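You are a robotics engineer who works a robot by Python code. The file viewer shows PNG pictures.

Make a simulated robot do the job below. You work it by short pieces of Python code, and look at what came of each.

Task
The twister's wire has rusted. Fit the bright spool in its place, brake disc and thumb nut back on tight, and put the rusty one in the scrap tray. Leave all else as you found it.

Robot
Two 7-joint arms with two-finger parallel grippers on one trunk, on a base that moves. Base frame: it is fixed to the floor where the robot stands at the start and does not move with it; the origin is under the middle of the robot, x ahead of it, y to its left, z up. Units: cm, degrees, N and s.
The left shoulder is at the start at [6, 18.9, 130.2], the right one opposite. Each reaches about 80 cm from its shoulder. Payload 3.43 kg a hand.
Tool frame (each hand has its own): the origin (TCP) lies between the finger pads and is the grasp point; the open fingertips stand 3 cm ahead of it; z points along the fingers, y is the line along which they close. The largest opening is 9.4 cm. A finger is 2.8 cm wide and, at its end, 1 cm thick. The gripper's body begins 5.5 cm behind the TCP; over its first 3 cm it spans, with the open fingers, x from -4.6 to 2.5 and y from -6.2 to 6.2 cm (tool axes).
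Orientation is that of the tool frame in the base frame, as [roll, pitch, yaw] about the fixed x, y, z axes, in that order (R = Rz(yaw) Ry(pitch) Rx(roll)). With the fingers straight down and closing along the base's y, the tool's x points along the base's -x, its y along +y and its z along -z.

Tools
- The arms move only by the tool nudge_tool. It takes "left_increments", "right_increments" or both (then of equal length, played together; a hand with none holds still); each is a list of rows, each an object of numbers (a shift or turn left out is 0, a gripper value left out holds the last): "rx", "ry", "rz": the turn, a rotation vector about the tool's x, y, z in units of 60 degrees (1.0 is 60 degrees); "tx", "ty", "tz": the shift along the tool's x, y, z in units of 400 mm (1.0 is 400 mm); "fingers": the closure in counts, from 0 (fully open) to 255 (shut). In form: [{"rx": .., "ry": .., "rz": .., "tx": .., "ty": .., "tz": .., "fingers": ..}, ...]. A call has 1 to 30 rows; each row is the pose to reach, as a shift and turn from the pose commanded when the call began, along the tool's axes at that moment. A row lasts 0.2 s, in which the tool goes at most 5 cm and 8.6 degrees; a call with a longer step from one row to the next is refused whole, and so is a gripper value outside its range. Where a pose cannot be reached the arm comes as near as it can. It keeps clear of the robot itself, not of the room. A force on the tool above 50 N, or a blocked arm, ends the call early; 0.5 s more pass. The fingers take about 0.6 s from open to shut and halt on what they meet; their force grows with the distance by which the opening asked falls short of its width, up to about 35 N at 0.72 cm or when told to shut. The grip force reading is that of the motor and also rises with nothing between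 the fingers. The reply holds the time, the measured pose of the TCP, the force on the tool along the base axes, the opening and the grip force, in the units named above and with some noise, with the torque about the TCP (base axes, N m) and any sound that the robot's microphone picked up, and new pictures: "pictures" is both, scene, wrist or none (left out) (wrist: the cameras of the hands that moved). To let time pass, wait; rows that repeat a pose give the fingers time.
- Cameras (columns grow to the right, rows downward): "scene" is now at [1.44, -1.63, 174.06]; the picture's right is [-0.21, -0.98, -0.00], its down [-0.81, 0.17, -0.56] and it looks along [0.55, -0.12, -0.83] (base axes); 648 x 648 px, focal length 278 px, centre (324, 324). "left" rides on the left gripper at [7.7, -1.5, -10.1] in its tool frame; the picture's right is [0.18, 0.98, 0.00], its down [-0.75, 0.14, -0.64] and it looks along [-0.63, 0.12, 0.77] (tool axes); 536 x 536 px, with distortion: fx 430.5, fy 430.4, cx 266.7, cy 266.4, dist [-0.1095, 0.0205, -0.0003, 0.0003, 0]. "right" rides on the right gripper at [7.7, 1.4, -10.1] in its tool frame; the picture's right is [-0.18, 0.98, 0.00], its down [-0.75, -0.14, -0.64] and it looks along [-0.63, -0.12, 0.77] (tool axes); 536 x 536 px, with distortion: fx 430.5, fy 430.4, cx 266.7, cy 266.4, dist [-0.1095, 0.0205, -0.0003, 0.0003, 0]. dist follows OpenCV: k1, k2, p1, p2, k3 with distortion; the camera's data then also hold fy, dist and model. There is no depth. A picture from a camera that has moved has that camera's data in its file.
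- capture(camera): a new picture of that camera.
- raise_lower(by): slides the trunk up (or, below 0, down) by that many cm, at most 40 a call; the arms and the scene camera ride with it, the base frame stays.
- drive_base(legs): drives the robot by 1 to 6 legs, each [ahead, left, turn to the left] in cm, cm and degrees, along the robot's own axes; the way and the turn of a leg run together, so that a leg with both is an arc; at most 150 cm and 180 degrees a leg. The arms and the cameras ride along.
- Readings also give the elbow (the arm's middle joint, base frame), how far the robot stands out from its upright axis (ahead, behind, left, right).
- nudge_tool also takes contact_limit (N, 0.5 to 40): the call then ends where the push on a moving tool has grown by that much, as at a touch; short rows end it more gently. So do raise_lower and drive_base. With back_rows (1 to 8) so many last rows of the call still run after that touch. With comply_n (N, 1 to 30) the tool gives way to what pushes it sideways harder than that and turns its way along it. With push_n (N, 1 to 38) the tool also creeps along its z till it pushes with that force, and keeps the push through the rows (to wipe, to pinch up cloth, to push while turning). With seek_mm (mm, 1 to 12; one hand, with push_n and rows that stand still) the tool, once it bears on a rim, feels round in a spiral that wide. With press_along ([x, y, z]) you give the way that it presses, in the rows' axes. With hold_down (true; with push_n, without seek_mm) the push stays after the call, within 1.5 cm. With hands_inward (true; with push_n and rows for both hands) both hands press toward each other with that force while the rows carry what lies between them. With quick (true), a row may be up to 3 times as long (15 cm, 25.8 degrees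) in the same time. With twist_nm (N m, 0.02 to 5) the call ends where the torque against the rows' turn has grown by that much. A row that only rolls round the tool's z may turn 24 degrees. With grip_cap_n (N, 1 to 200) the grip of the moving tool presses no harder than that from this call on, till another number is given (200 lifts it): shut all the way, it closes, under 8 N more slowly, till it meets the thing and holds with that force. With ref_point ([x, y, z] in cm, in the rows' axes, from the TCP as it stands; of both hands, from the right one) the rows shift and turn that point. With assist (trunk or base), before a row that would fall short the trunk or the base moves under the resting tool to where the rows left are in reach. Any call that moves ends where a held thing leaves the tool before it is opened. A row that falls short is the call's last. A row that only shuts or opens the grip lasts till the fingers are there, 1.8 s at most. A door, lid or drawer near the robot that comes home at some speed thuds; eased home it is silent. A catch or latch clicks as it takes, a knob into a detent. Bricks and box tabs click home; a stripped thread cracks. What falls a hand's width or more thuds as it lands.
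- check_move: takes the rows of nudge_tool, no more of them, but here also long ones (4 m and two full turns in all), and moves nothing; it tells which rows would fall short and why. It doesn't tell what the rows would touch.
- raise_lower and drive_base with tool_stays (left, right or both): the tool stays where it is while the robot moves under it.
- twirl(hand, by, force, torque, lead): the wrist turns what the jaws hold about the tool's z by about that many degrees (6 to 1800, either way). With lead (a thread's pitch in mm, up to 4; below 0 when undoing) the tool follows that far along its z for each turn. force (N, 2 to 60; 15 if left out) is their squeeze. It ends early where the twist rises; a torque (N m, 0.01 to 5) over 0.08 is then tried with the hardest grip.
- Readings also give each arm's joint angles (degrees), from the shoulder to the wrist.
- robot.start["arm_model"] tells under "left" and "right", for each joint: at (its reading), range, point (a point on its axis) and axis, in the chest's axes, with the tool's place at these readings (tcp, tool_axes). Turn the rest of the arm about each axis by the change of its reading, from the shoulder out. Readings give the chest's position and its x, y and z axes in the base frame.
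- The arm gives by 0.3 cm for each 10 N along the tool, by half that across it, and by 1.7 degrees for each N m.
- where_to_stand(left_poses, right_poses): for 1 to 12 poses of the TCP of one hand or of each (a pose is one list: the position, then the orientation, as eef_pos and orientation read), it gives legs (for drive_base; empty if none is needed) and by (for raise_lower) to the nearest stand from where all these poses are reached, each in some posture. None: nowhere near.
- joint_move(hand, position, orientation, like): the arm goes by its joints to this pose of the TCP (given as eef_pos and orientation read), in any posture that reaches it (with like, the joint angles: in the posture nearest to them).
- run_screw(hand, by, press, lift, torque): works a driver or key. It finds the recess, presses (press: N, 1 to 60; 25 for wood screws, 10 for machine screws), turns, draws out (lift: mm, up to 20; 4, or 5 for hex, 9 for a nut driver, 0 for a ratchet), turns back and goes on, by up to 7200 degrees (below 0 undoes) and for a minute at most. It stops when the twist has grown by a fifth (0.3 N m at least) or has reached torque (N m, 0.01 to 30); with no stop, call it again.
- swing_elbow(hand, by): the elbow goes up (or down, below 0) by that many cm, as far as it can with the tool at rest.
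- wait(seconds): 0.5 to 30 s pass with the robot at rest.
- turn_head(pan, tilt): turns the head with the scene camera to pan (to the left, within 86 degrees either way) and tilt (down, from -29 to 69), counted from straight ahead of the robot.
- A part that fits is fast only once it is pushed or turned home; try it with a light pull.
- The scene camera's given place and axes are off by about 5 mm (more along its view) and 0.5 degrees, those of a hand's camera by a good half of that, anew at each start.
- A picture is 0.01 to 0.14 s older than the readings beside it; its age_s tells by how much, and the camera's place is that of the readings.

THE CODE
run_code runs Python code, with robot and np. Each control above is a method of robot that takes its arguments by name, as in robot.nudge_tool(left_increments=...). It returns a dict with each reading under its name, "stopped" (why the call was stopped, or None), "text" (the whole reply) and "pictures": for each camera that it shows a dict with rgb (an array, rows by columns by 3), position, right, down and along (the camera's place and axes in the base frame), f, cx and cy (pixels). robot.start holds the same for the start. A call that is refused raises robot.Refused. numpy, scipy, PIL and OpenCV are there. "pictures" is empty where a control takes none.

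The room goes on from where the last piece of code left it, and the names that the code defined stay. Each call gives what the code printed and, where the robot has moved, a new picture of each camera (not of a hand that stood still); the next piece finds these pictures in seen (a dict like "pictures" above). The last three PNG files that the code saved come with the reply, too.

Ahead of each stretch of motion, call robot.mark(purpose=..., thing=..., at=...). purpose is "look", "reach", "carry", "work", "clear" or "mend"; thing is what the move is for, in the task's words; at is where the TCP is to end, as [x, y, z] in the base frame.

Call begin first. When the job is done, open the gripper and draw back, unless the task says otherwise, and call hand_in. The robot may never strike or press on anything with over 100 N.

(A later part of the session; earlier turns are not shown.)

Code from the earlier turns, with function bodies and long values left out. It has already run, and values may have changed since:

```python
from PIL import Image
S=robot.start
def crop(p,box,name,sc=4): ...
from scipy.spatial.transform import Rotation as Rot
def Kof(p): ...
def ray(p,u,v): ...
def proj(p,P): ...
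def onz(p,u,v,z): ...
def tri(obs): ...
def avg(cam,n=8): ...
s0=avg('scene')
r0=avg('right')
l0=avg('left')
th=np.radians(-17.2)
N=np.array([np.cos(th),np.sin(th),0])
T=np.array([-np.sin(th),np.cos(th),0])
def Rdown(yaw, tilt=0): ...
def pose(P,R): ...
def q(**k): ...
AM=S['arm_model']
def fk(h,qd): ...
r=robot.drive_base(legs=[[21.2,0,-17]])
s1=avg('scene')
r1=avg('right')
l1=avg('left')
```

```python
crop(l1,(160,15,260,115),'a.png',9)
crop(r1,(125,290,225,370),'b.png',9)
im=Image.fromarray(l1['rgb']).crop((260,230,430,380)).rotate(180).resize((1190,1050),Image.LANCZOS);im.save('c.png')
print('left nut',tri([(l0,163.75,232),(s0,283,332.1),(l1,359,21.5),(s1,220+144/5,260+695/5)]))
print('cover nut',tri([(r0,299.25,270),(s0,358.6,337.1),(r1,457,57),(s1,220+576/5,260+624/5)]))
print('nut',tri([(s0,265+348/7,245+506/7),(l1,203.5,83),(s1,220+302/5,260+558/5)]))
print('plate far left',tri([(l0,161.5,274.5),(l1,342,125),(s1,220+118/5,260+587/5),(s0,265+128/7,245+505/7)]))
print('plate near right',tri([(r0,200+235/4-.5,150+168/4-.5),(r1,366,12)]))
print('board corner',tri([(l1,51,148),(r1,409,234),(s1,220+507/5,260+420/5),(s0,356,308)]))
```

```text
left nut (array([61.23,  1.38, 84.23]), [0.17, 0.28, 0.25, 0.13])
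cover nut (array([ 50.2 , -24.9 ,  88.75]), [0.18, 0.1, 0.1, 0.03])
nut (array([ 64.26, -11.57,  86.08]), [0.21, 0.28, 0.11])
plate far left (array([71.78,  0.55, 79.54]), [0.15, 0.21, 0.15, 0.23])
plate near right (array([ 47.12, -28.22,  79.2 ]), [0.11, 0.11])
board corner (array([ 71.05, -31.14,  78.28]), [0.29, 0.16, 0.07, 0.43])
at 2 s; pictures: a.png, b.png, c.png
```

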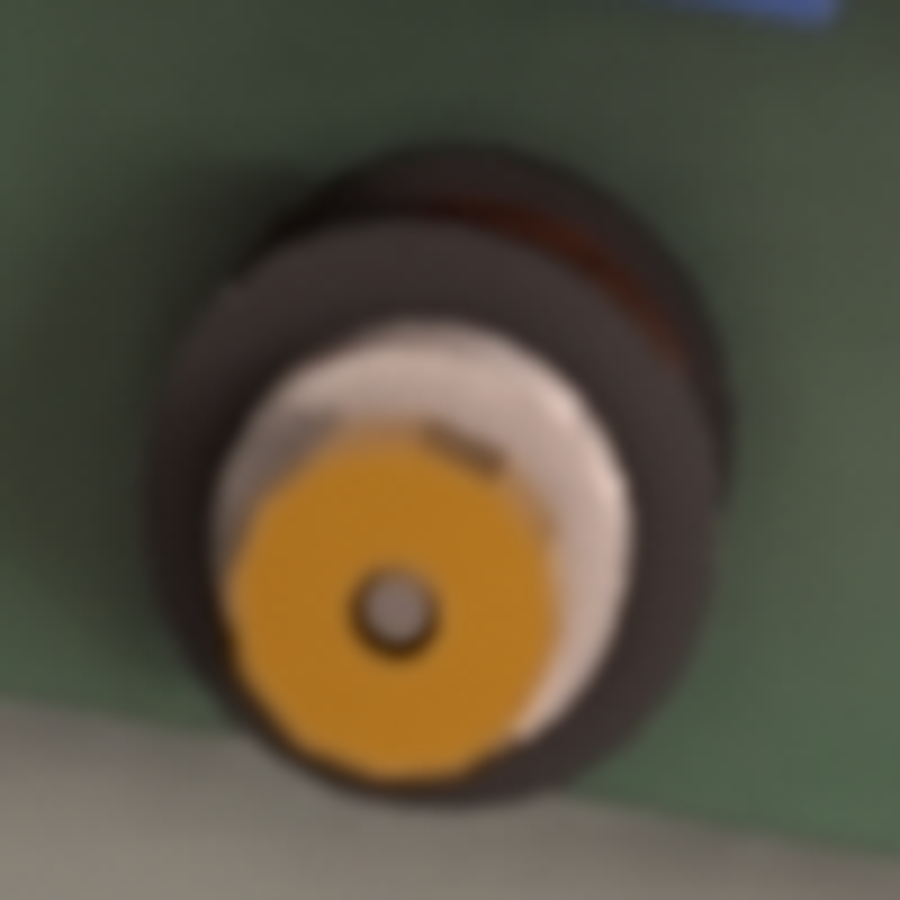

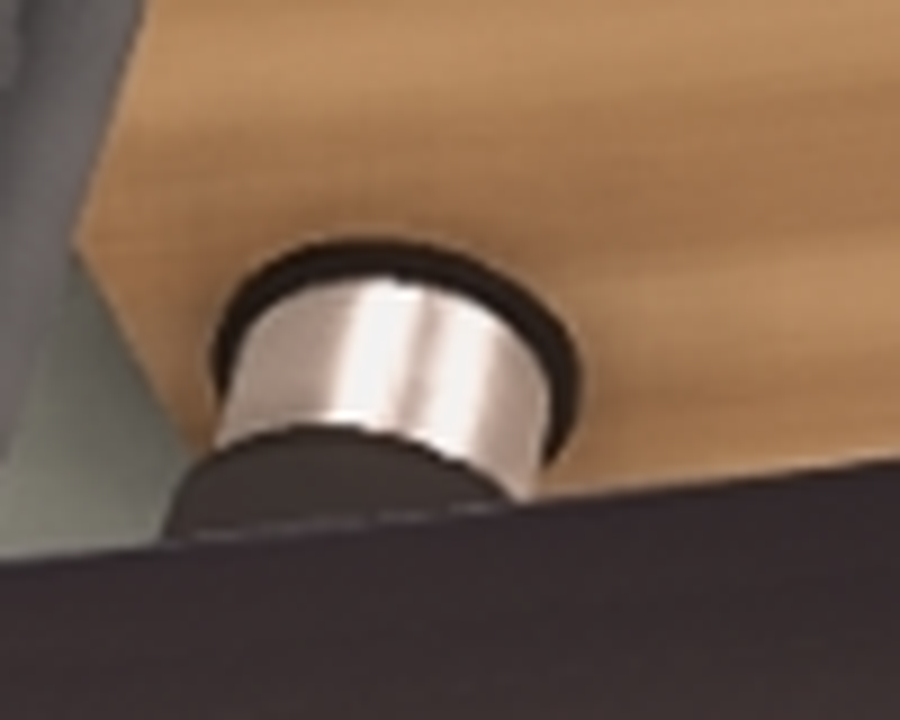

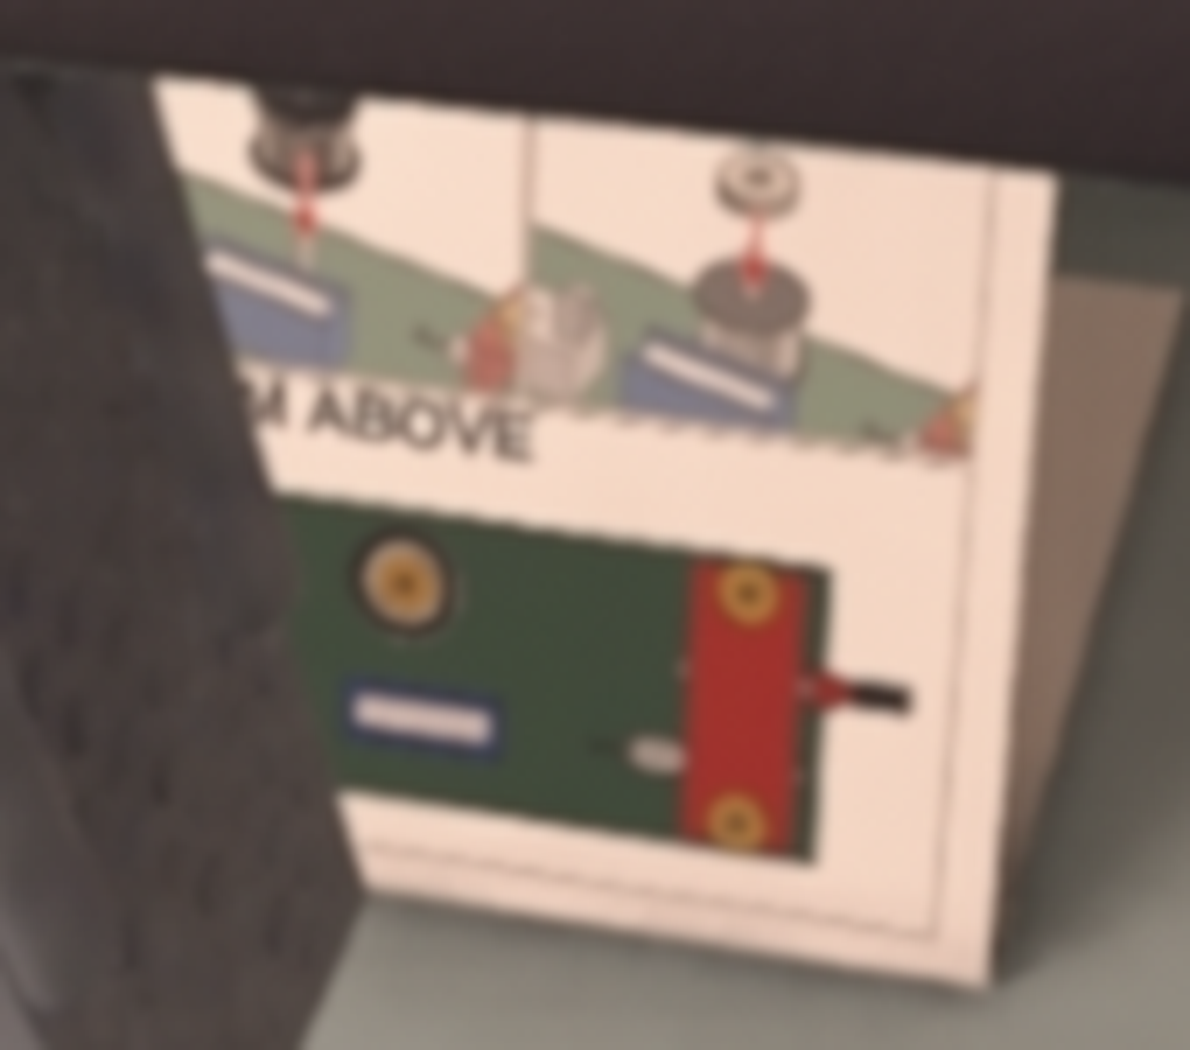

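```python
from scipy.optimize import least_squares
def circ(p,pts,z):
    P=np.array([onz(p,u,v,z) for u,v in pts])[:,:2]
    f=lambda x:np.linalg.norm(P-x[:2],axis=1)-x[2]
    s=least_squares(f,[*P.mean(0),1.5]);return s.x.round(3),np.abs(s.fun).max().round(3)
def cp(box,sc,pts): return [(box[0]+u/sc-.5,box[1]+v/sc-.5) for u,v in pts]
print('nut',circ(l1,cp((160,15),9,[(230,600),(558,615),(395,780),(380,445),(290,738),(520,500)]),86))
print('disc',circ(l1,cp((160,15),9,[(212,540),(633,540),(580,690),(570,410),(270,400)]),84.5))
print('flange',circ(l1,cp((160,15),9,[(145,500),(718,540),(430,810),(410,218),(640,720),(620,300)]),83.5))
print('low flange',circ(l1,cp((160,15),9,[(460,143),(735,420),(660,235),(270,215)]),79.5))
print('bright low',circ(r1,cp((125,290),9,[(212,360),(370,238),(580,390),(545,462),(260,272),(500,275)]),78.6))
for z in (78,80,81,82):
    print(z,[onz(l1,u,v,z).round(1) for u,v in [(103,275),(223,293),(224,280),(110,256)]],[onz(s1,220+u/5,260+v/5,z).round(1) for u,v in [(208,178),(395,160),(403,262),(402,288)]])
print(tri([(s1,220+208/5,260+178/5),(s0,265+355/7,245+80/7)]),tri([(s1,220+395/5,260+160/5),(s0,265+578/7,245+102/7)]),tri([(l1,223,293),(s0,265+320/7,245+200/7)]),tri([(l1,224,280),(s0,265+324/7,245+232/7)]))
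print(robot.capture(camera='left').keys())
last=r
def ik(h,P,R,chest=None,q0=None):
    C=np.array(last['chest axes']).T; c=np.array(last['chest position'] if chest is None else chest)
    Pl=C.T@(np.array(P)-c); Rl=C.T@R.as_matrix()
    q0=np.array(last[h+'_joint angles'] if q0 is None else q0,float);rg=np.array(AM[h]['range'])
    def f(x):
        p,Rm,_=fk(h,x); return np.r_[p-Pl,30*Rot.from_matrix(Rm@Rl.T).as_rotvec(),1e-4*(x-q0)]
    s=least_squares(f,np.clip(q0,rg[:,0]+.1,rg[:,1]-.1),bounds=(rg[:,0],rg[:,1]));return s.x.round(0),np.linalg.norm(s.fun[:6]).round(2)
for cz in (124,120,116,112):
    c=[21.11,-3.2,cz];print(cz)
    for nm,h,P,R in [('nut','left',(64.3,-11.6,88),Rdown(-17)),('nut up','left',(64.3,-11.6,96),Rdown(-17)),('sp','right',(64.3,-11.6,83),Rdown(-17)),('sp up','right',(64.3,-11.6,98),Rdown(-17)),('bright','right',(66,-59,82),Rdown(-40)),('bright up','right',(66,-59,92),Rdown(-40)),('tray','right',(90,-23,83),Rdown(0,30)),('tray','right',(90,-23,89),Rdown(0,30))]:
        print('  ',nm,*ik(h,P,R,c))
```

```text
nut (array([ 64.302, -11.868,   1.528]), np.float64(0.049))
disc (array([ 64.17 , -11.761,   1.957]), np.float64(0.036))
flange (array([ 64.155, -11.795,   2.777]), np.float64(0.05))
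low flange (array([ 64.253, -11.888,   2.838]), np.float64(0.017))
bright low (array([ 71.651, -64.941,   2.839]), np.float64(0.076))
78 [array([ 90.1, -32.1,  78. ]), array([ 95.2, -16.1,  78. ]), array([ 92.8, -15.5,  78. ]), array([ 86.9, -30. ,  78. ])] [array([106.3, -19.7,  78. ]), array([100.1, -35.3,  78. ]), array([ 89.4, -30.9,  78. ]), array([ 86.9, -29.6,  78. ])]
80 [array([ 88.5, -30.9,  80. ]), array([ 93.3, -15.6,  80. ]), array([ 91. , -15.1,  80. ]), array([ 85.5, -28.9,  80. ])] [array([104.5, -19.4,  80. ]), array([ 98.4, -34.7,  80. ]), array([ 87.9, -30.3,  80. ]), array([ 85.6, -29.1,  80. ])]
81 [array([ 87.7, -30.3,  81. ]), array([ 92.4, -15.4,  81. ]), array([ 90.2, -14.9,  81. ]), array([ 84.7, -28.3,  81. ])] [array([103.6, -19.2,  81. ]), array([ 97.6, -34.4,  81. ]), array([ 87.2, -30.1,  81. ]), array([ 84.9, -28.8,  81. ])]
82 [array([ 86.9, -29.7,  82. ]), array([ 91.5, -15.2,  82. ]), array([ 89.3, -14.7,  82. ]), array([ 84. , -27.8,  82. ])] [array([102.7, -19.1,  82. ]), array([ 96.8, -34.1,  82. ]), array([ 86.5, -29.8,  82. ]), array([ 84.2, -28.6,  82. ])]
(array([104.32, -19.45,  80.18]), [0.1, 0.1]) (array([ 96.05, -33.54,  82.92]), [0.23, 0.23]) (array([ 87.86, -14.23,  85.88]), [0.03, 0.03]) (array([ 90.06, -14.78,  80.85]), [0.2, 0.2])
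dict_keys(['stopped', 'text', 'taken', 'pictures'])
124
   nut [-21.  55.  22.  85.  -0.  17.  21.] 0.0
   nut up [-21.  42.  21.  93.  -0.  24.  21.] 0.0
   sp [-31.  71.  14.  73.  -0.  22.  32.] 0.0
   sp up [-31.  47.  14.  87.  -0.  32.  32.] 0.0
   bright [ 22. 107. -12.  28.   0.  55.   1.] 1.85
   bright up [ 22.  89. -12.  47.   0.  55.   1.] 0.84
   tray [-17. 112. -12.  20.   0.  28.  -0.] 3.31
   tray [-17. 107. -12.  20.   0.  35.  -0.] 1.46
120
   nut [-21.  48.  22.  89.  -0.  20.  21.] 0.0
   nut up [-21.  37.  19.  95.  -0.  28.  21.] 0.0
   sp [-31.  64.  15.  78.  -0.  24.  32.] 0.0
   sp up [-31.  42.  13.  89.  -0.  37.  32.] 0.0
   bright [ 22.  99. -12.  36.   0.  55.   1.] 1.15
   bright up [ 22.  82. -12.  54.   0.  55.   1.] 1.04
   tray [-17. 109. -12.  20.   0.  33.  -0.] 2.01
   tray [-17. 103. -12.  20.   0.  39.  -0.] 0.54
116
   nut [-21.  42.  21.  93.  -0.  24.  21.] 0.0
   nut up [-21.  32.  17.  97.  -0.  34.  21.] 0.0
   sp [-31.  57.  15.  82.  -0.  26.  32.] 0.0
   sp up [-31.  38.  11.  90.  -0.  42.  32.] 0.0
   bright [ 22.  92. -12.  44.   0.  55.   1.] 0.85
   bright up [ 22.  76. -12.  59.   0.  55.   1.] 1.53
   tray [-17. 105. -12.  20.   0.  37.  -0.] 0.97
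   tray [-17.  94. -10.  26.   0.  39.  -0.] 0.0
112
   nut [-21.  37.  19.  95.  -0.  28.  21.] 0.0
   nut up [-21.  28.  15.  98.  -0.  39.  21.] 0.0
   sp [-31.  51.  14.  85.  -0.  29.  32.] 0.0
   sp up [-31.  34.   9.  90.  -0.  47.  32.] 0.0
   bright [ 22.  85. -12.  51.   0.  55.   1.] 0.9
   bright up [ 22.  70. -12.  64.   0.  55.   1.] 2.27
   tray [-17. 101. -12.  20.   0.  42.  -0.] 0.17
   tray [-17.  85.  -7.  34.   0.  39.  -0.] 0.0
at 2 s; pictures: none, as the robot has not moved
```

```python
for t in (15,25,35,45):
    print(t,q(left_poses=[pose((64.3,-11.7,88),Rdown(-17)),pose((64.3,-11.7,96),Rdown(-17))],right_poses=[pose((64.3,-11.7,84),Rdown(-10,t)),pose((64.3,-11.7,94),Rdown(-10,t)),pose((93.5,-26,83),Rdown(0,t)),pose((71.7,-64.9,83),Rdown(-40,t))]))
def ik2(h,P,R,b):
    global last
    sv=last; Rz=Rot.from_euler('z',b[2],degrees=True).as_matrix()
    last=dict(sv); last['chest axes']=Rz.T; last['chest position']=[b[0]+.3,b[1],b[3]]
    try: return ik(h,P,R)
    finally: last=sv
for b in [(20.5,-8,10,116),(20.5,-8,20,116),(21,-5,15,116),(20,-11,25,118)]:
  for t in (15,25):
    print(b,t,round(b[0]*N[0]+b[1]*N[1],1))
    for nm,h,P,R in [('nut','left',(64.3,-11.6,88),Rdown(-17)),('nut up','left',(64.3,-11.6,96),Rdown(-17)),('disc','right',(64.3,-11.6,86.5),Rdown(-10,0)),('sp','right',(64.3,-11.6,84),Rdown(-10,t)),('sp up','right',(64.3,-11.6,96),Rdown(-10,t)),('bright','right',(71.7,-64.9,83),Rdown(-45,t)),('bright up','right',(71.7,-64.9,92),Rdown(-45,t)),('tray','right',(93.8,-26,83),Rdown(0,t)),('tray','right',(93.8,-26,89),Rdown(0,t))]:
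        print('  ',nm,*ik2(h,P,R,b))
```

```text
15 legs: None by: None
25 legs: None by: None
35 legs: [[0.0, 7.5, 0.0], [0.0, 0.0, 15.0]] by: -20.0
45 legs: [[0.0, 0.0, 15.0]] by: -20.0
(20.5, -8, 10, 116) 15 21.9
   nut [-40.  53.  13.  78.   0.  35.  13.] 0.0
   nut up [-40.  44.  11.  81.   0.  44.  13.] 0.0
   disc [-12.  41.  22. 100.   0.  16.  32.] 0.0
   sp [-17.  48.  15. 113.  47. -12. -11.] 0.0
   sp up [-17.   7.  48.  96. -29.  18.  64.] 0.0
   bright [53. 73.  5. 59. -1. 27.  3.] 0.0
   bright up [53. 61.  5. 66. -1. 33.  3.] 0.0
   tray [ 10. 103. -12.  20.   0.  54.  -1.] 0.68
   tray [ 10.  92. -12.  30.   0.  55.  -1.] 0.0
(20.5, -8, 10, 116) 25 21.9
   nut [-40.  53.  13.  78.   0.  35.  13.] 0.0
   nut up [-40.  44.  11.  81.   0.  44.  13.] 0.0
   disc [-12.  41.  22. 100.   0.  16.  32.] 0.0
   sp [-21.  42.  29. 109.  40. -25.   0.] 0.0
   sp up [-21.  31.   7. 129.  69. -17. -31.] 0.0
   bright [53. 67. 12. 68. -6.  9.  8.] 0.0
   bright up [53. 54. 11. 75. -4. 15.  5.] 0.0
   tray [10. 85. -1. 44.  0. 27. -1.] 0.0
   tray [10. 75.  0. 51.  0. 28. -1.] 0.0
(20.5, -8, 20, 116) 15 21.9
   nut [-48.  60.   9.  69.   0.  41.  11.] 0.0
   nut up [-48.  51.   8.  73.   0.  49.  11.] 0.0
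   disc [ -1.  37.  26. 106.   0.  11.  31.] 0.0
   sp [ -6.  40.  28. 113.  35. -16.   2.] 0.0
   sp up [ -6.  34.  -4. 137.  98.  -9. -63.] 0.0
   bright [67. 71.  6. 62.  1. 25. -3.] 0.0
   bright up [67. 59.  6. 68.  1. 32. -2.] 0.0
   tray [22. 85. -2. 44.  1. 39. -3.] 0.0
   tray [22. 75. -1. 50.  1. 41. -3.] 0.0
(20.5, -8, 20, 116) 25 21.9
   nut [-48.  60.   9.  69.   0.  41.  11.] 0.0
   nut up [-48.  51.   8.  73.   0.  49.  11.] 0.0
   disc [ -1.  37.  26. 106.   0.  11.  31.] 0.0
   sp [-11.  37.  36. 112.  34. -29.   7.] 0.0
   sp up [-11.  25.  14. 133.  57. -19. -18.] 0.0
   bright [67. 66. 12. 70.  6.  7. -7.] 0.0
   bright up [67. 53. 11. 77.  3. 14. -5.] 0.0
   tray [23. 76.  5. 57.  3. 18. -6.] 0.0
   tray [23. 67.  5. 62.  3. 21. -5.] 0.0
(21, -5, 15, 116) 15 21.5
   nut [-47.  59.  10.  71.   0.  41.  15.] 0.0
   nut up [-47.  50.   8.  74.   0.  48.  15.] 0.0
   disc [ -2.  37.  25. 106.   0.  11.  27.] 0.0
   sp [ -7.  40.  29. 112.  31. -15.   1.] 0.0
   sp up [ -7.  34.  -5. 137.  95.  -8. -64.] 0.0
   bright [63. 77.  3. 55.  1. 31. -3.] 0.0
   bright up [63. 64.  3. 61.  1. 36. -3.] 0.0
   tray [19. 90. -5. 37.  2. 44. -5.] 0.0
   tray [19. 79. -3. 45.  2. 44. -5.] 0.0
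(21, -5, 15, 116) 25 21.5
   nut [-47.  59.  10.  71.   0.  41.  15.] 0.0
   nut up [-47.  50.   8.  74.   0.  48.  15.] 0.0
   disc [ -2.  37.  25. 106.   0.  11.  27.] 0.0
   sp [-11.  37.  37. 111.  30. -29.   6.] 0.0
   sp up [-11.  24.  15. 132.  51. -18. -16.] 0.0
   bright [63. 70.  9. 64.  5. 12. -8.] 0.0
   bright up [63. 57.  9. 71.  4. 18. -6.] 0.0
   tray [20. 79.  3. 53.  6. 21. -9.] 0.0
   tray [20. 69.  4. 59.  5. 23. -9.] 0.0
(20, -11, 25, 118) 15 22.4
   nut [-48.  64.   9.  66.   0.  41.   6.] 0.0
   nut up [-48.  54.   8.  70.   0.  48.   6.] 0.0
   disc [  1.  41.  26. 104.   0.   9.  34.] 0.0
   sp [ -5.  44.  29. 109.  36. -17.   5.] 0.0
   sp up [ -5.  36.  -1. 135.  82. -10. -43.] 0.0
   bright [71. 70.  9. 66.  1. 20. -1.] 0.0
   bright up [71. 57.  9. 73.  0. 26. -1.] 0.0
   tray [25. 86. -1. 45.  0. 35. -1.] 0.0
   tray [25. 75.  1. 53.  0. 37. -1.] 0.0
(20, -11, 25, 118) 25 22.4
   nut [-48.  64.   9.  66.   0.  41.   6.] 0.0
   nut up [-48.  54.   8.  70.   0.  48.   6.] 0.0
   disc [  1.  41.  26. 104.   0.   9.  34.] 0.0
   sp [-10.  42.  36. 109.  36. -30.   9.] 0.0
   sp up [-10.  27.  17. 130.  56. -21. -12.] 0.0
   bright [71. 65. 16. 72.  9.  2. -9.] 0.0
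   bright up [71. 52. 14. 81.  2.  8. -3.] 0.0
   tray [25. 77.  6. 58.  1. 15. -1.] 0.0
   tray [25. 67.  7. 64.  1. 17. -1.] 0.0
at 2 s; pictures: scene
```

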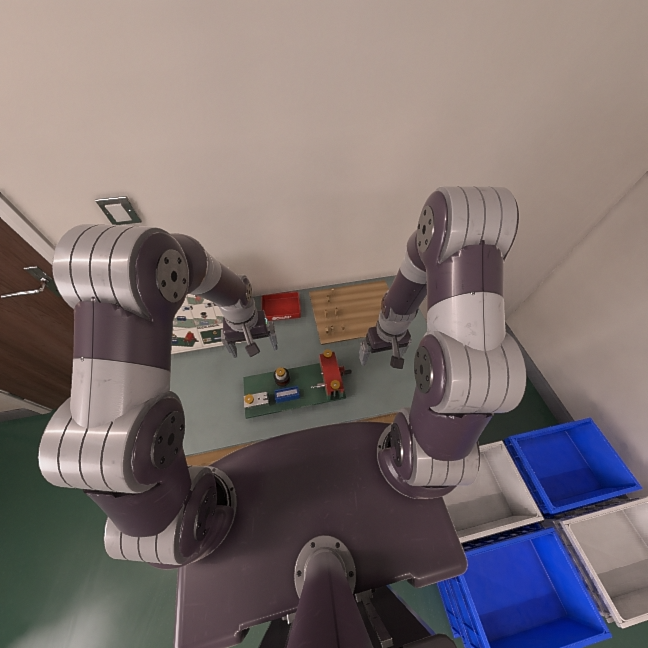

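```python
print(ik2('right',last['right_eef_pos'],Rdown(-16.7),(20.5,-8,10,130.1)),ik2('left',last['left_eef_pos'],Rdown(-16.7),(20.5,-8,10,130.1)))
robot.mark(purpose='reach',thing='thumb nut',at=[62.1,-6.5,99.2])
last=robot.drive_base(legs=[[0,-5.2,27]],tool_stays='both')
print(last['text'])
if not last['stopped']:
    last=robot.raise_lower(by=-13)
    print(last['text'])
s2=avg('scene'); r2=avg('right'); l2=avg('left')
```

```text
(array([ 44.,   7.,  36., 136.,  -4.,   1., -14.]), np.float64(0.0)) (array([-35.,  34.,  14.,  92.,   0.,  40.,   8.]), np.float64(0.0))
time: 8.6
left_eef_pos: [62.11, -6.51, 112.17]
left_orientation: [179.8, -0.5, 163.5]
left_force: [0.5, 0.1, -0.2]
left_torque: [-0.01, 0.02, 0.02]
left_gripper_width: 9.38
left_grip_force: 0.0
left_joint angles: [-31.5, 31.5, 15.8, 94.5, -0.2, 38.5, 10.1]
left_elbow: [44.68, 2.21, 152.06]
right_eef_pos: [45.35, -36.46, 107.58]
right_orientation: [179.9, -0.2, 163.2]
right_force: [0.0, -0.6, 0.0]
right_torque: [0.01, 0.01, 0.02]
right_gripper_width: 9.39
right_grip_force: 0.1
right_joint angles: [36.9, 11.3, 31.0, 136.4, 1.2, 1.5, -16.3]
right_elbow: [41.79, -34.11, 155.16]
trunk travel left (down, up): [-87.4, 11.6]
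robot x, y, heading: [20.25, -7.31, 5.2]
stands out: [47.2, 25.6, 27.8, 37.6]
chest position: [20.55, -7.33, 130.16]
chest axes: [[0.9962, 0.0869, -0.0012], [-0.0869, 0.9962, 0.0011], [0.0012, -0.001, 1.0]]
head pan, tilt: [-12.1, 55.5]
stops so far: 1
stopped in leg 1: the robot was blocked (the scanner: something stands in the base's way); the commanded pose is now the measured one
at 9 s; pictures: scene
```

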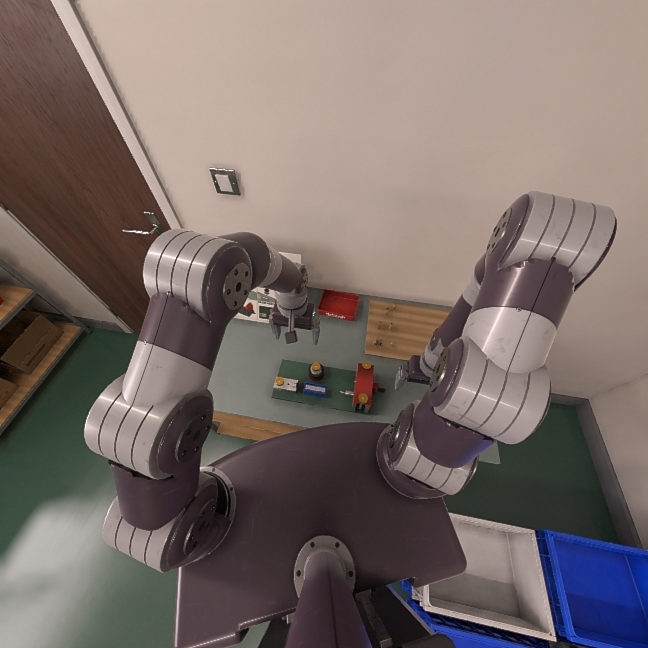

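```python
for cz in (118,115,112):
  for t in (25,30):
    b=(20.25,-7.33,5.0,cz);print(b,t)
    for nm,h,P,R in [('nut','left',(64.3,-11.6,88),Rdown(-17)),('nut up','left',(64.3,-11.6,96),Rdown(-17)),('disc','right',(64.3,-11.6,86.5),Rdown(20,0)),('sp','right',(64.3,-11.6,84),Rdown(21,t)),('sp up','right',(64.3,-11.6,96),Rdown(21,t)),('bright','right',(71.7,-64.9,83),Rdown(-42,t)),('bright up','right',(71.7,-64.9,92),Rdown(-42,t)),('tray','right',(93.5,-26.5,83),Rdown(0,t)),('tray','right',(93.5,-26.5,89),Rdown(0,t))]:
        print('  ',nm,*ik2(h,P,R,b))
```

```text
(20.25, -7.33, 5.0, 118) 25
   nut [-36.  54.  16.  78.   0.  32.  14.] 0.0
   nut up [-36.  44.  14.  83.   0.  40.  14.] 0.0
   disc [-16.  47.  20.  96.   0.  17.   1.] 0.0
   sp [-16.  44.  34. 103.  -0. -26.   0.] 0.0
   sp up [-16.  23.  28. 116.  -0. -12.   0.] 0.0
   bright [47. 74.  7. 63. -0. 11.  0.] 0.0
   bright up [47. 60.  8. 71. -0. 16.  0.] 0.0
   tray [  6. 101.  -9.  27.   1.  37.  -1.] 0.0
   tray [ 6. 84. -4. 41.  1. 33. -1.] 0.0
(20.25, -7.33, 5.0, 118) 30
   nut [-36.  54.  16.  78.   0.  32.  14.] 0.0
   nut up [-36.  44.  14.  83.   0.  40.  14.] 0.0
   disc [-16.  47.  20.  96.   0.  17.   1.] 0.0
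   sp [-16.  43.  37. 104.  -0. -34.   0.] 0.0
   sp up [-16.  22.  31. 118.  -0. -20.   0.] 0.0
   bright [47. 72. 10. 66. -1.  2.  1.] 0.0
   bright up [47. 58. 11. 75. -0.  7.  0.] 0.0
   tray [ 6. 92. -3. 40.  1. 22. -2.] 0.0
   tray [ 6. 79. -0. 49.  1. 22. -2.] 0.0
(20.25, -7.33, 5.0, 115) 25
   nut [-36.  50.  15.  80.   0.  34.  14.] 0.0
   nut up [-36.  41.  13.  84.   0.  43.  14.] 0.0
   disc [-16.  43.  19.  98.   0.  20.   1.] 0.0
   sp [-16.  38.  33. 107.  -0. -23.   0.] 0.0
   sp up [-16.  18.  25. 118.  -0.  -7.   0.] 0.0
   bright [47. 69.  8. 66. -0. 12.  0.] 0.0
   bright up [47. 56.  8. 72. -0. 19.  0.] 0.0
   tray [ 6. 91. -6. 36.  1. 34. -1.] 0.0
   tray [ 6. 79. -3. 45.  1. 34. -1.] 0.0
(20.25, -7.33, 5.0, 115) 30
   nut [-36.  50.  15.  80.   0.  34.  14.] 0.0
   nut up [-36.  41.  13.  84.   0.  43.  14.] 0.0
   disc [-16.  43.  19.  98.   0.  20.   1.] 0.0
   sp [-16.  37.  36. 108.  -0. -31.   0.] 0.0
   sp up [-16.  17.  28. 120.  -0. -15.   0.] 0.0
   bright [47. 67. 11. 69. -1.  3.  1.] 0.0
   bright up [47. 54. 10. 76. -0. 10.  0.] 0.0
   tray [ 6. 85. -2. 45.  1. 21. -2.] 0.0
   tray [ 6. 75.  0. 52.  1. 23. -2.] 0.0
(20.25, -7.33, 5.0, 112) 25
   nut [-36.  46.  15.  82.   0.  37.  14.] 0.0
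   nut up [-36.  38.  11.  84.   0.  47.  14.] 0.0
   disc [-16.  38.  18. 100.   0.  23.   1.] 0.0
   sp [-16.  33.  32. 110.  -0. -20.   0.] 0.0
   sp up [-16.  15.  22. 120.  -1.  -2.   1.] 0.0
   bright [47. 64.  8. 69. -0. 14.  0.] 0.0
   bright up [47. 53.  7. 73. -0. 22.  0.] 0.0
   tray [ 6. 84. -4. 41.  1. 33. -1.] 0.0
   tray [ 6. 75. -3. 47.  1. 36. -1.] 0.0
(20.25, -7.33, 5.0, 112) 30
   nut [-36.  46.  15.  82.   0.  37.  14.] 0.0
   nut up [-36.  38.  11.  84.   0.  47.  14.] 0.0
   disc [-16.  38.  18. 100.   0.  23.   1.] 0.0
   sp [-16.  32.  35. 111.  -0. -28.   0.] 0.0
   sp up [-16.  13.  25. 122.  -0. -10.   0.] 0.0
   bright [47. 62. 11. 72. -1.  5.  1.] 0.0
   bright up [47. 50. 10. 78. -0. 13.  0.] 0.0
   tray [ 6. 79. -0. 49.  1. 22. -2.] 0.0
   tray [ 6. 70.  0. 54.  1. 25. -2.] 0.0
at 9 s; pictures: none, as the robot has not moved
```

```python
robot.mark(purpose='reach',thing='thumb nut',at=[62.1,-6.5,98.2])
last=robot.raise_lower(by=-14)
print(last['text'])
s3=avg('scene'); r3=avg('right'); l3=avg('left')
crop(l3,(0,0,536,536),'a.png',2)
crop(l2,(160,15,260,115),'b.png',9)
crop(r3,(0,0,536,536),'c.png',1)
for p in (l1,l2,l3): print(p['position'],p['along'])
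```

```text
time: 10.8
left_eef_pos: [62.18, -6.6, 98.46]
left_orientation: [179.8, -0.5, 163.5]
left_force: [0.5, -0.2, 0.1]
left_torque: [-0.01, -0.01, 0.02]
left_gripper_width: 9.38
left_grip_force: 0.2
left_joint angles: [-31.5, 31.4, 15.9, 94.4, -0.2, 38.7, 10.1]
left_elbow: [44.61, 2.15, 138.15]
right_eef_pos: [45.28, -36.44, 93.66]
right_orientation: [179.9, -0.1, 163.1]
right_force: [-0.1, -0.1, 0.2]
right_torque: [0.0, 0.04, 0.01]
right_gripper_width: 9.39
right_grip_force: 0.0
right_joint angles: [36.9, 11.0, 31.1, 136.3, 1.5, 1.6, -16.6]
right_elbow: [41.68, -33.87, 141.25]
trunk travel left (down, up): [-73.4, 25.6]
robot x, y, heading: [20.24, -7.31, 5.2]
stands out: [47.2, 25.6, 27.8, 37.6]
chest position: [20.51, -7.39, 116.19]
chest axes: [[0.9962, 0.0869, -0.0011], [-0.0869, 0.9962, 0.001], [0.0012, -0.0009, 1.0]]
head pan, tilt: [-12.1, 55.5]
stops so far: 1
[ 54.39  -5.66 122.22] [ 0.636  -0.0661 -0.7689]
[ 54.22  -5.79 122.42] [ 0.6341 -0.0616 -0.7707]
[ 54.31  -5.72 108.45] [ 0.6347 -0.0619 -0.7702]
at 11 s; pictures: scene, right, left, a.png, b.png, c.png
```

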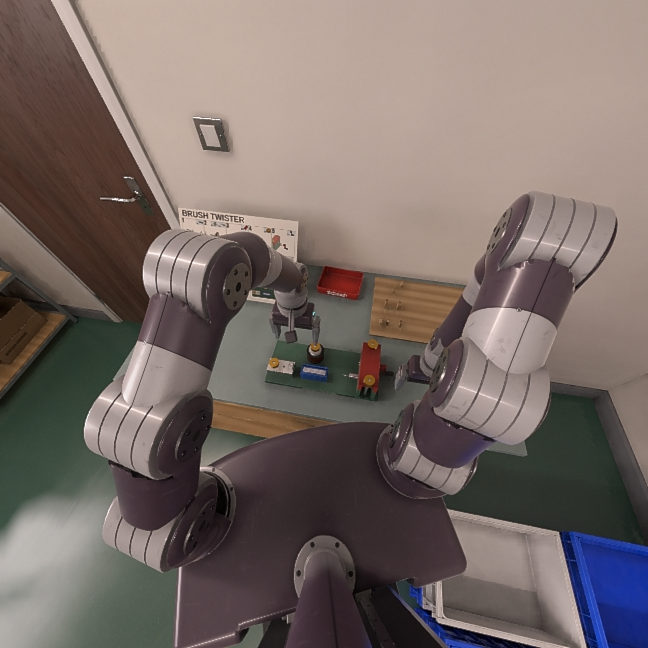

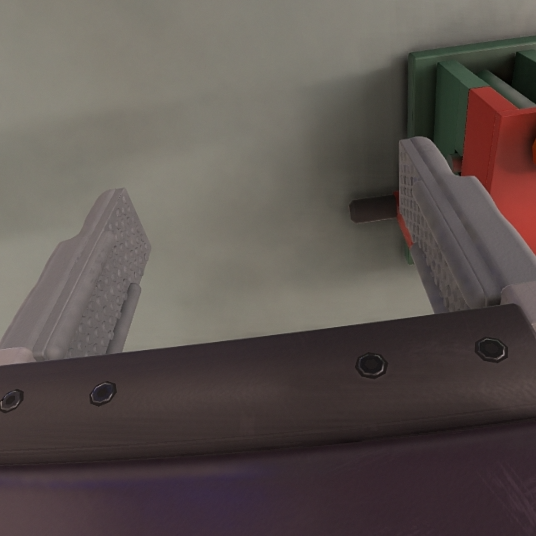

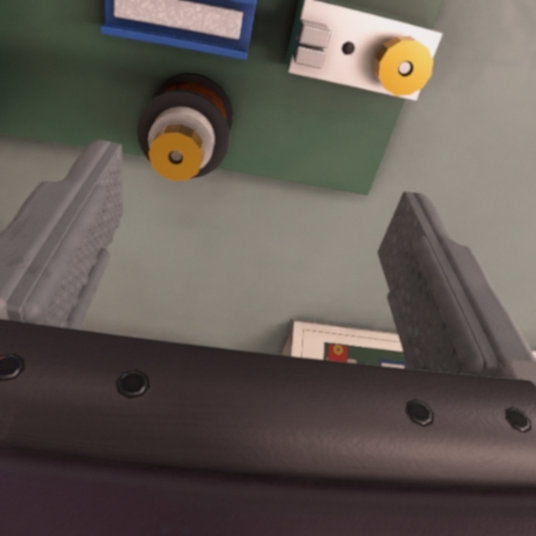

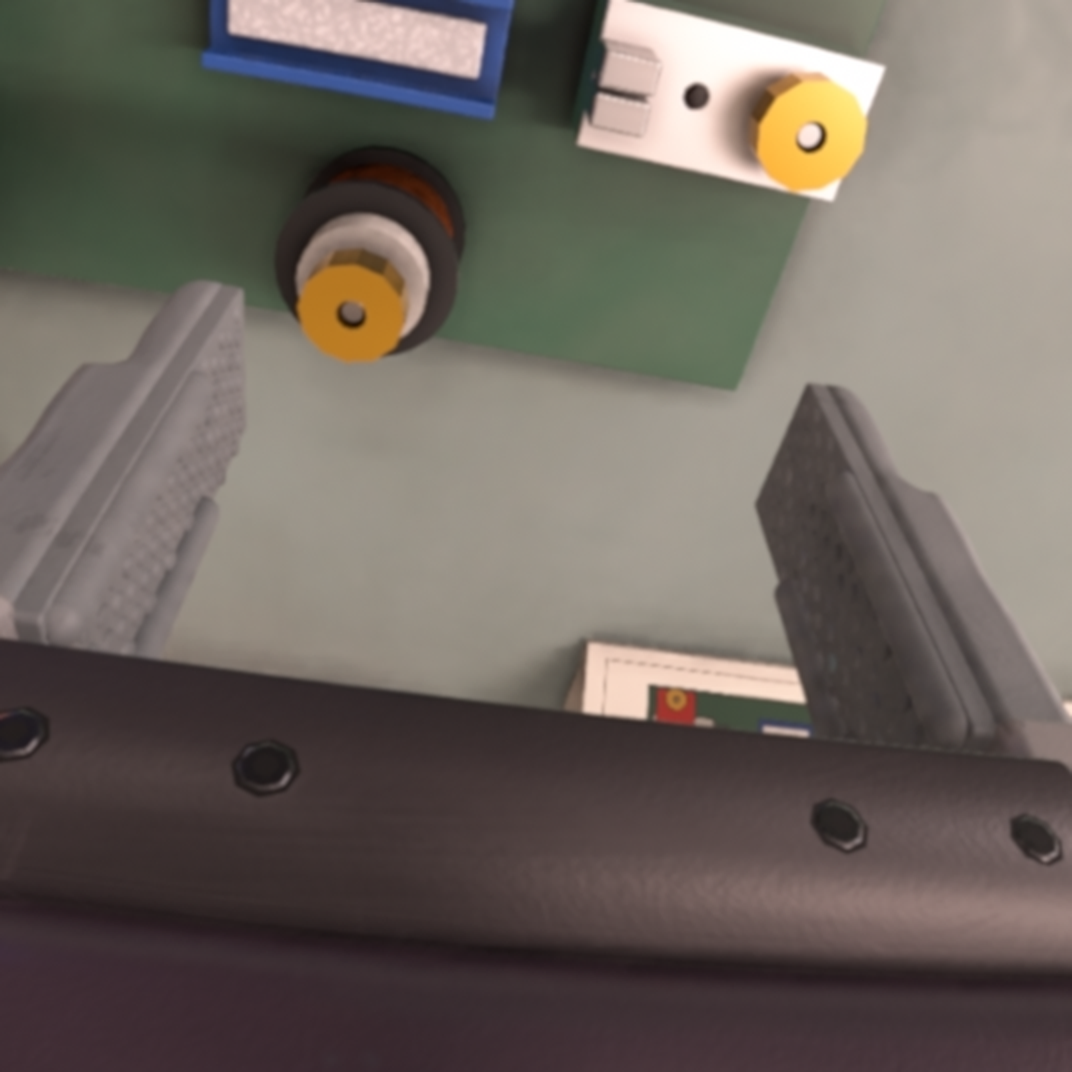

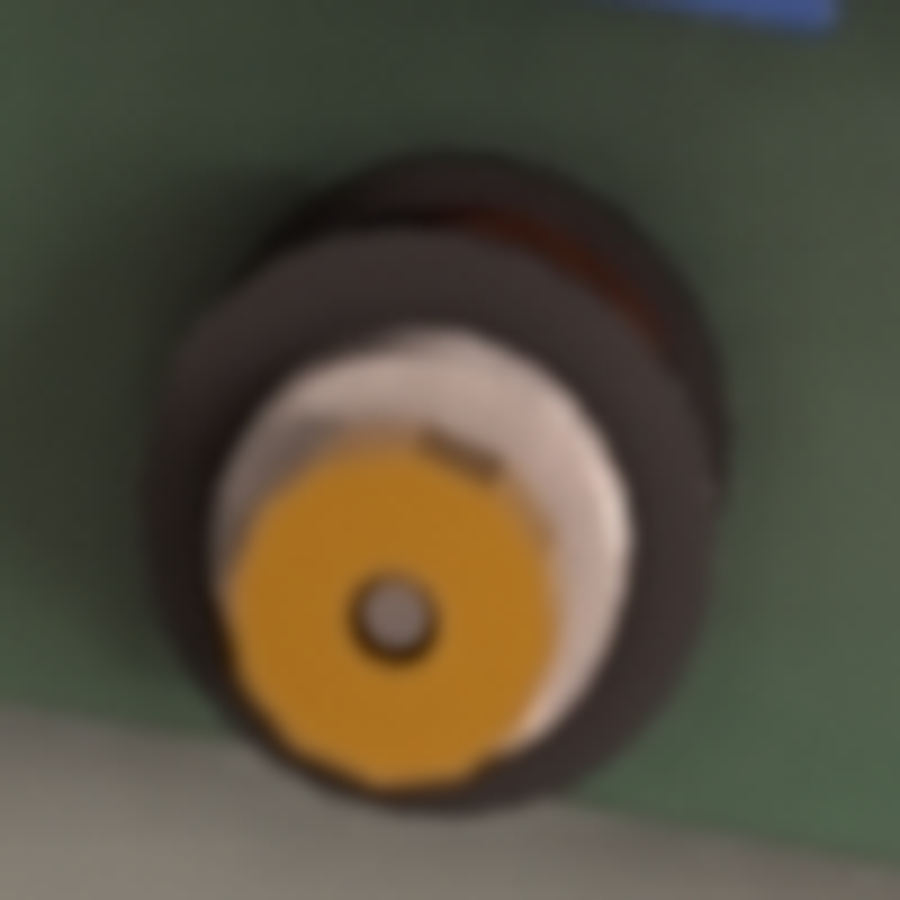

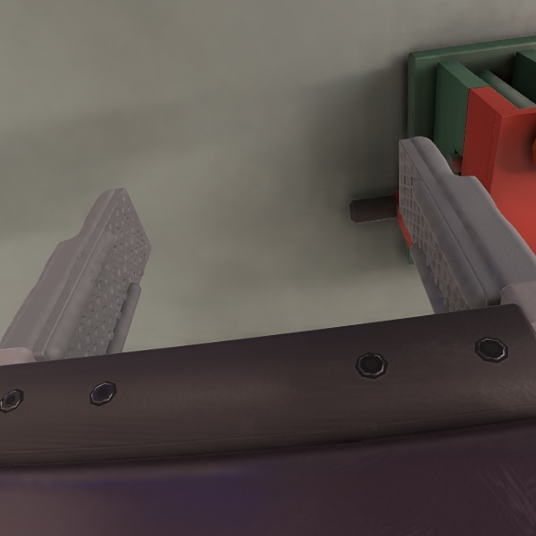

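```python
crop(l3,(130,65,250,190),'a.png',8)
def Rof(r,h): return Rot.from_euler('xyz',r[h+'_orientation'],degrees=True)
def toolcam(h):
    s=-1 if h=='left' else 1
    p=dict(l3 if h=='left' else r3); R=Rof(last,h).as_matrix()
    for k in ('right','down','along'): p[k]=R.T@p[k]
    p['position']=R.T@(p['position']-np.array(last[h+'_eef_pos']));return p
TL=toolcam('left');TR=toolcam('right')
print({k:TL[k] for k in ('position','right','down','along')});print({k:TR[k] for k in ('position','right','down','along')})
im=Image.new('RGB',(1280,960))
im.paste(Image.fromarray(l3['rgb']).crop((70,130,150,250)).resize((640,960),Image.LANCZOS),(0,0));im.paste(Image.fromarray(l3['rgb']).crop((365,180,445,300)).resize((640,960),Image.LANCZOS),(640,0));im.save('b.png')
im.paste(Image.fromarray(r3['rgb']).crop((85,175,165,295)).resize((640,960),Image.LANCZOS),(0,0));im.paste(Image.fromarray(r0['rgb']).crop((380,125,460,245)).resize((640,960),Image.LANCZOS),(640,0));im.save('c.png')
print('nut',tri([(l1,160+395/9-.5,15+612/9-.5),(l2,160+393/9-.5,15+619/9-.5),(l3,175.2,156.2)]))
print('nut all',tri([(l2,160+393/9-.5,15+619/9-.5),(l3,175.2,156.2),(s0,265+348/7,245+506/7),(s1,220+302/5,260+558/5)]))
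print('left nut',tri([(l0,163.75,232),(l1,359,21.5),(l3,405,67.7)]))
print('plate',tri([(l0,161.5,274.5),(l1,342,125),(l3,368,194.5)]))
```

```text
{'position': array([ 7.88272606, -1.35679811, -9.92638548]), 'right': array([ 1.83760739e-01,  9.82901906e-01, -6.55709973e-05]), 'down': array([-0.75213006,  0.14054858, -0.64380134]), 'along': array([-0.63284077,  0.11824354,  0.76512402])}
{'position': array([  7.73258428,   1.46784483, -10.25397347]), 'right': array([-1.82236087e-01,  9.83243147e-01, -8.01984713e-04]), 'down': array([-0.75434146, -0.14037814, -0.64126353]), 'along': array([-0.63062706, -0.11626773,  0.76729876])}
nut (array([ 64.2 , -11.85,  86.04]), [0.06, 0.09, 0.04])
nut all (array([ 63.91, -11.54,  86.68]), [0.23, 0.1, 0.27, 0.15])
left nut (array([61.18,  1.18, 84.36]), [0.08, 0.09, 0.07])
plate (array([71.73,  0.4 , 79.68]), [0.04, 0.08, 0.05])
at 11 s; pictures: a.png, b.png, c.png
```

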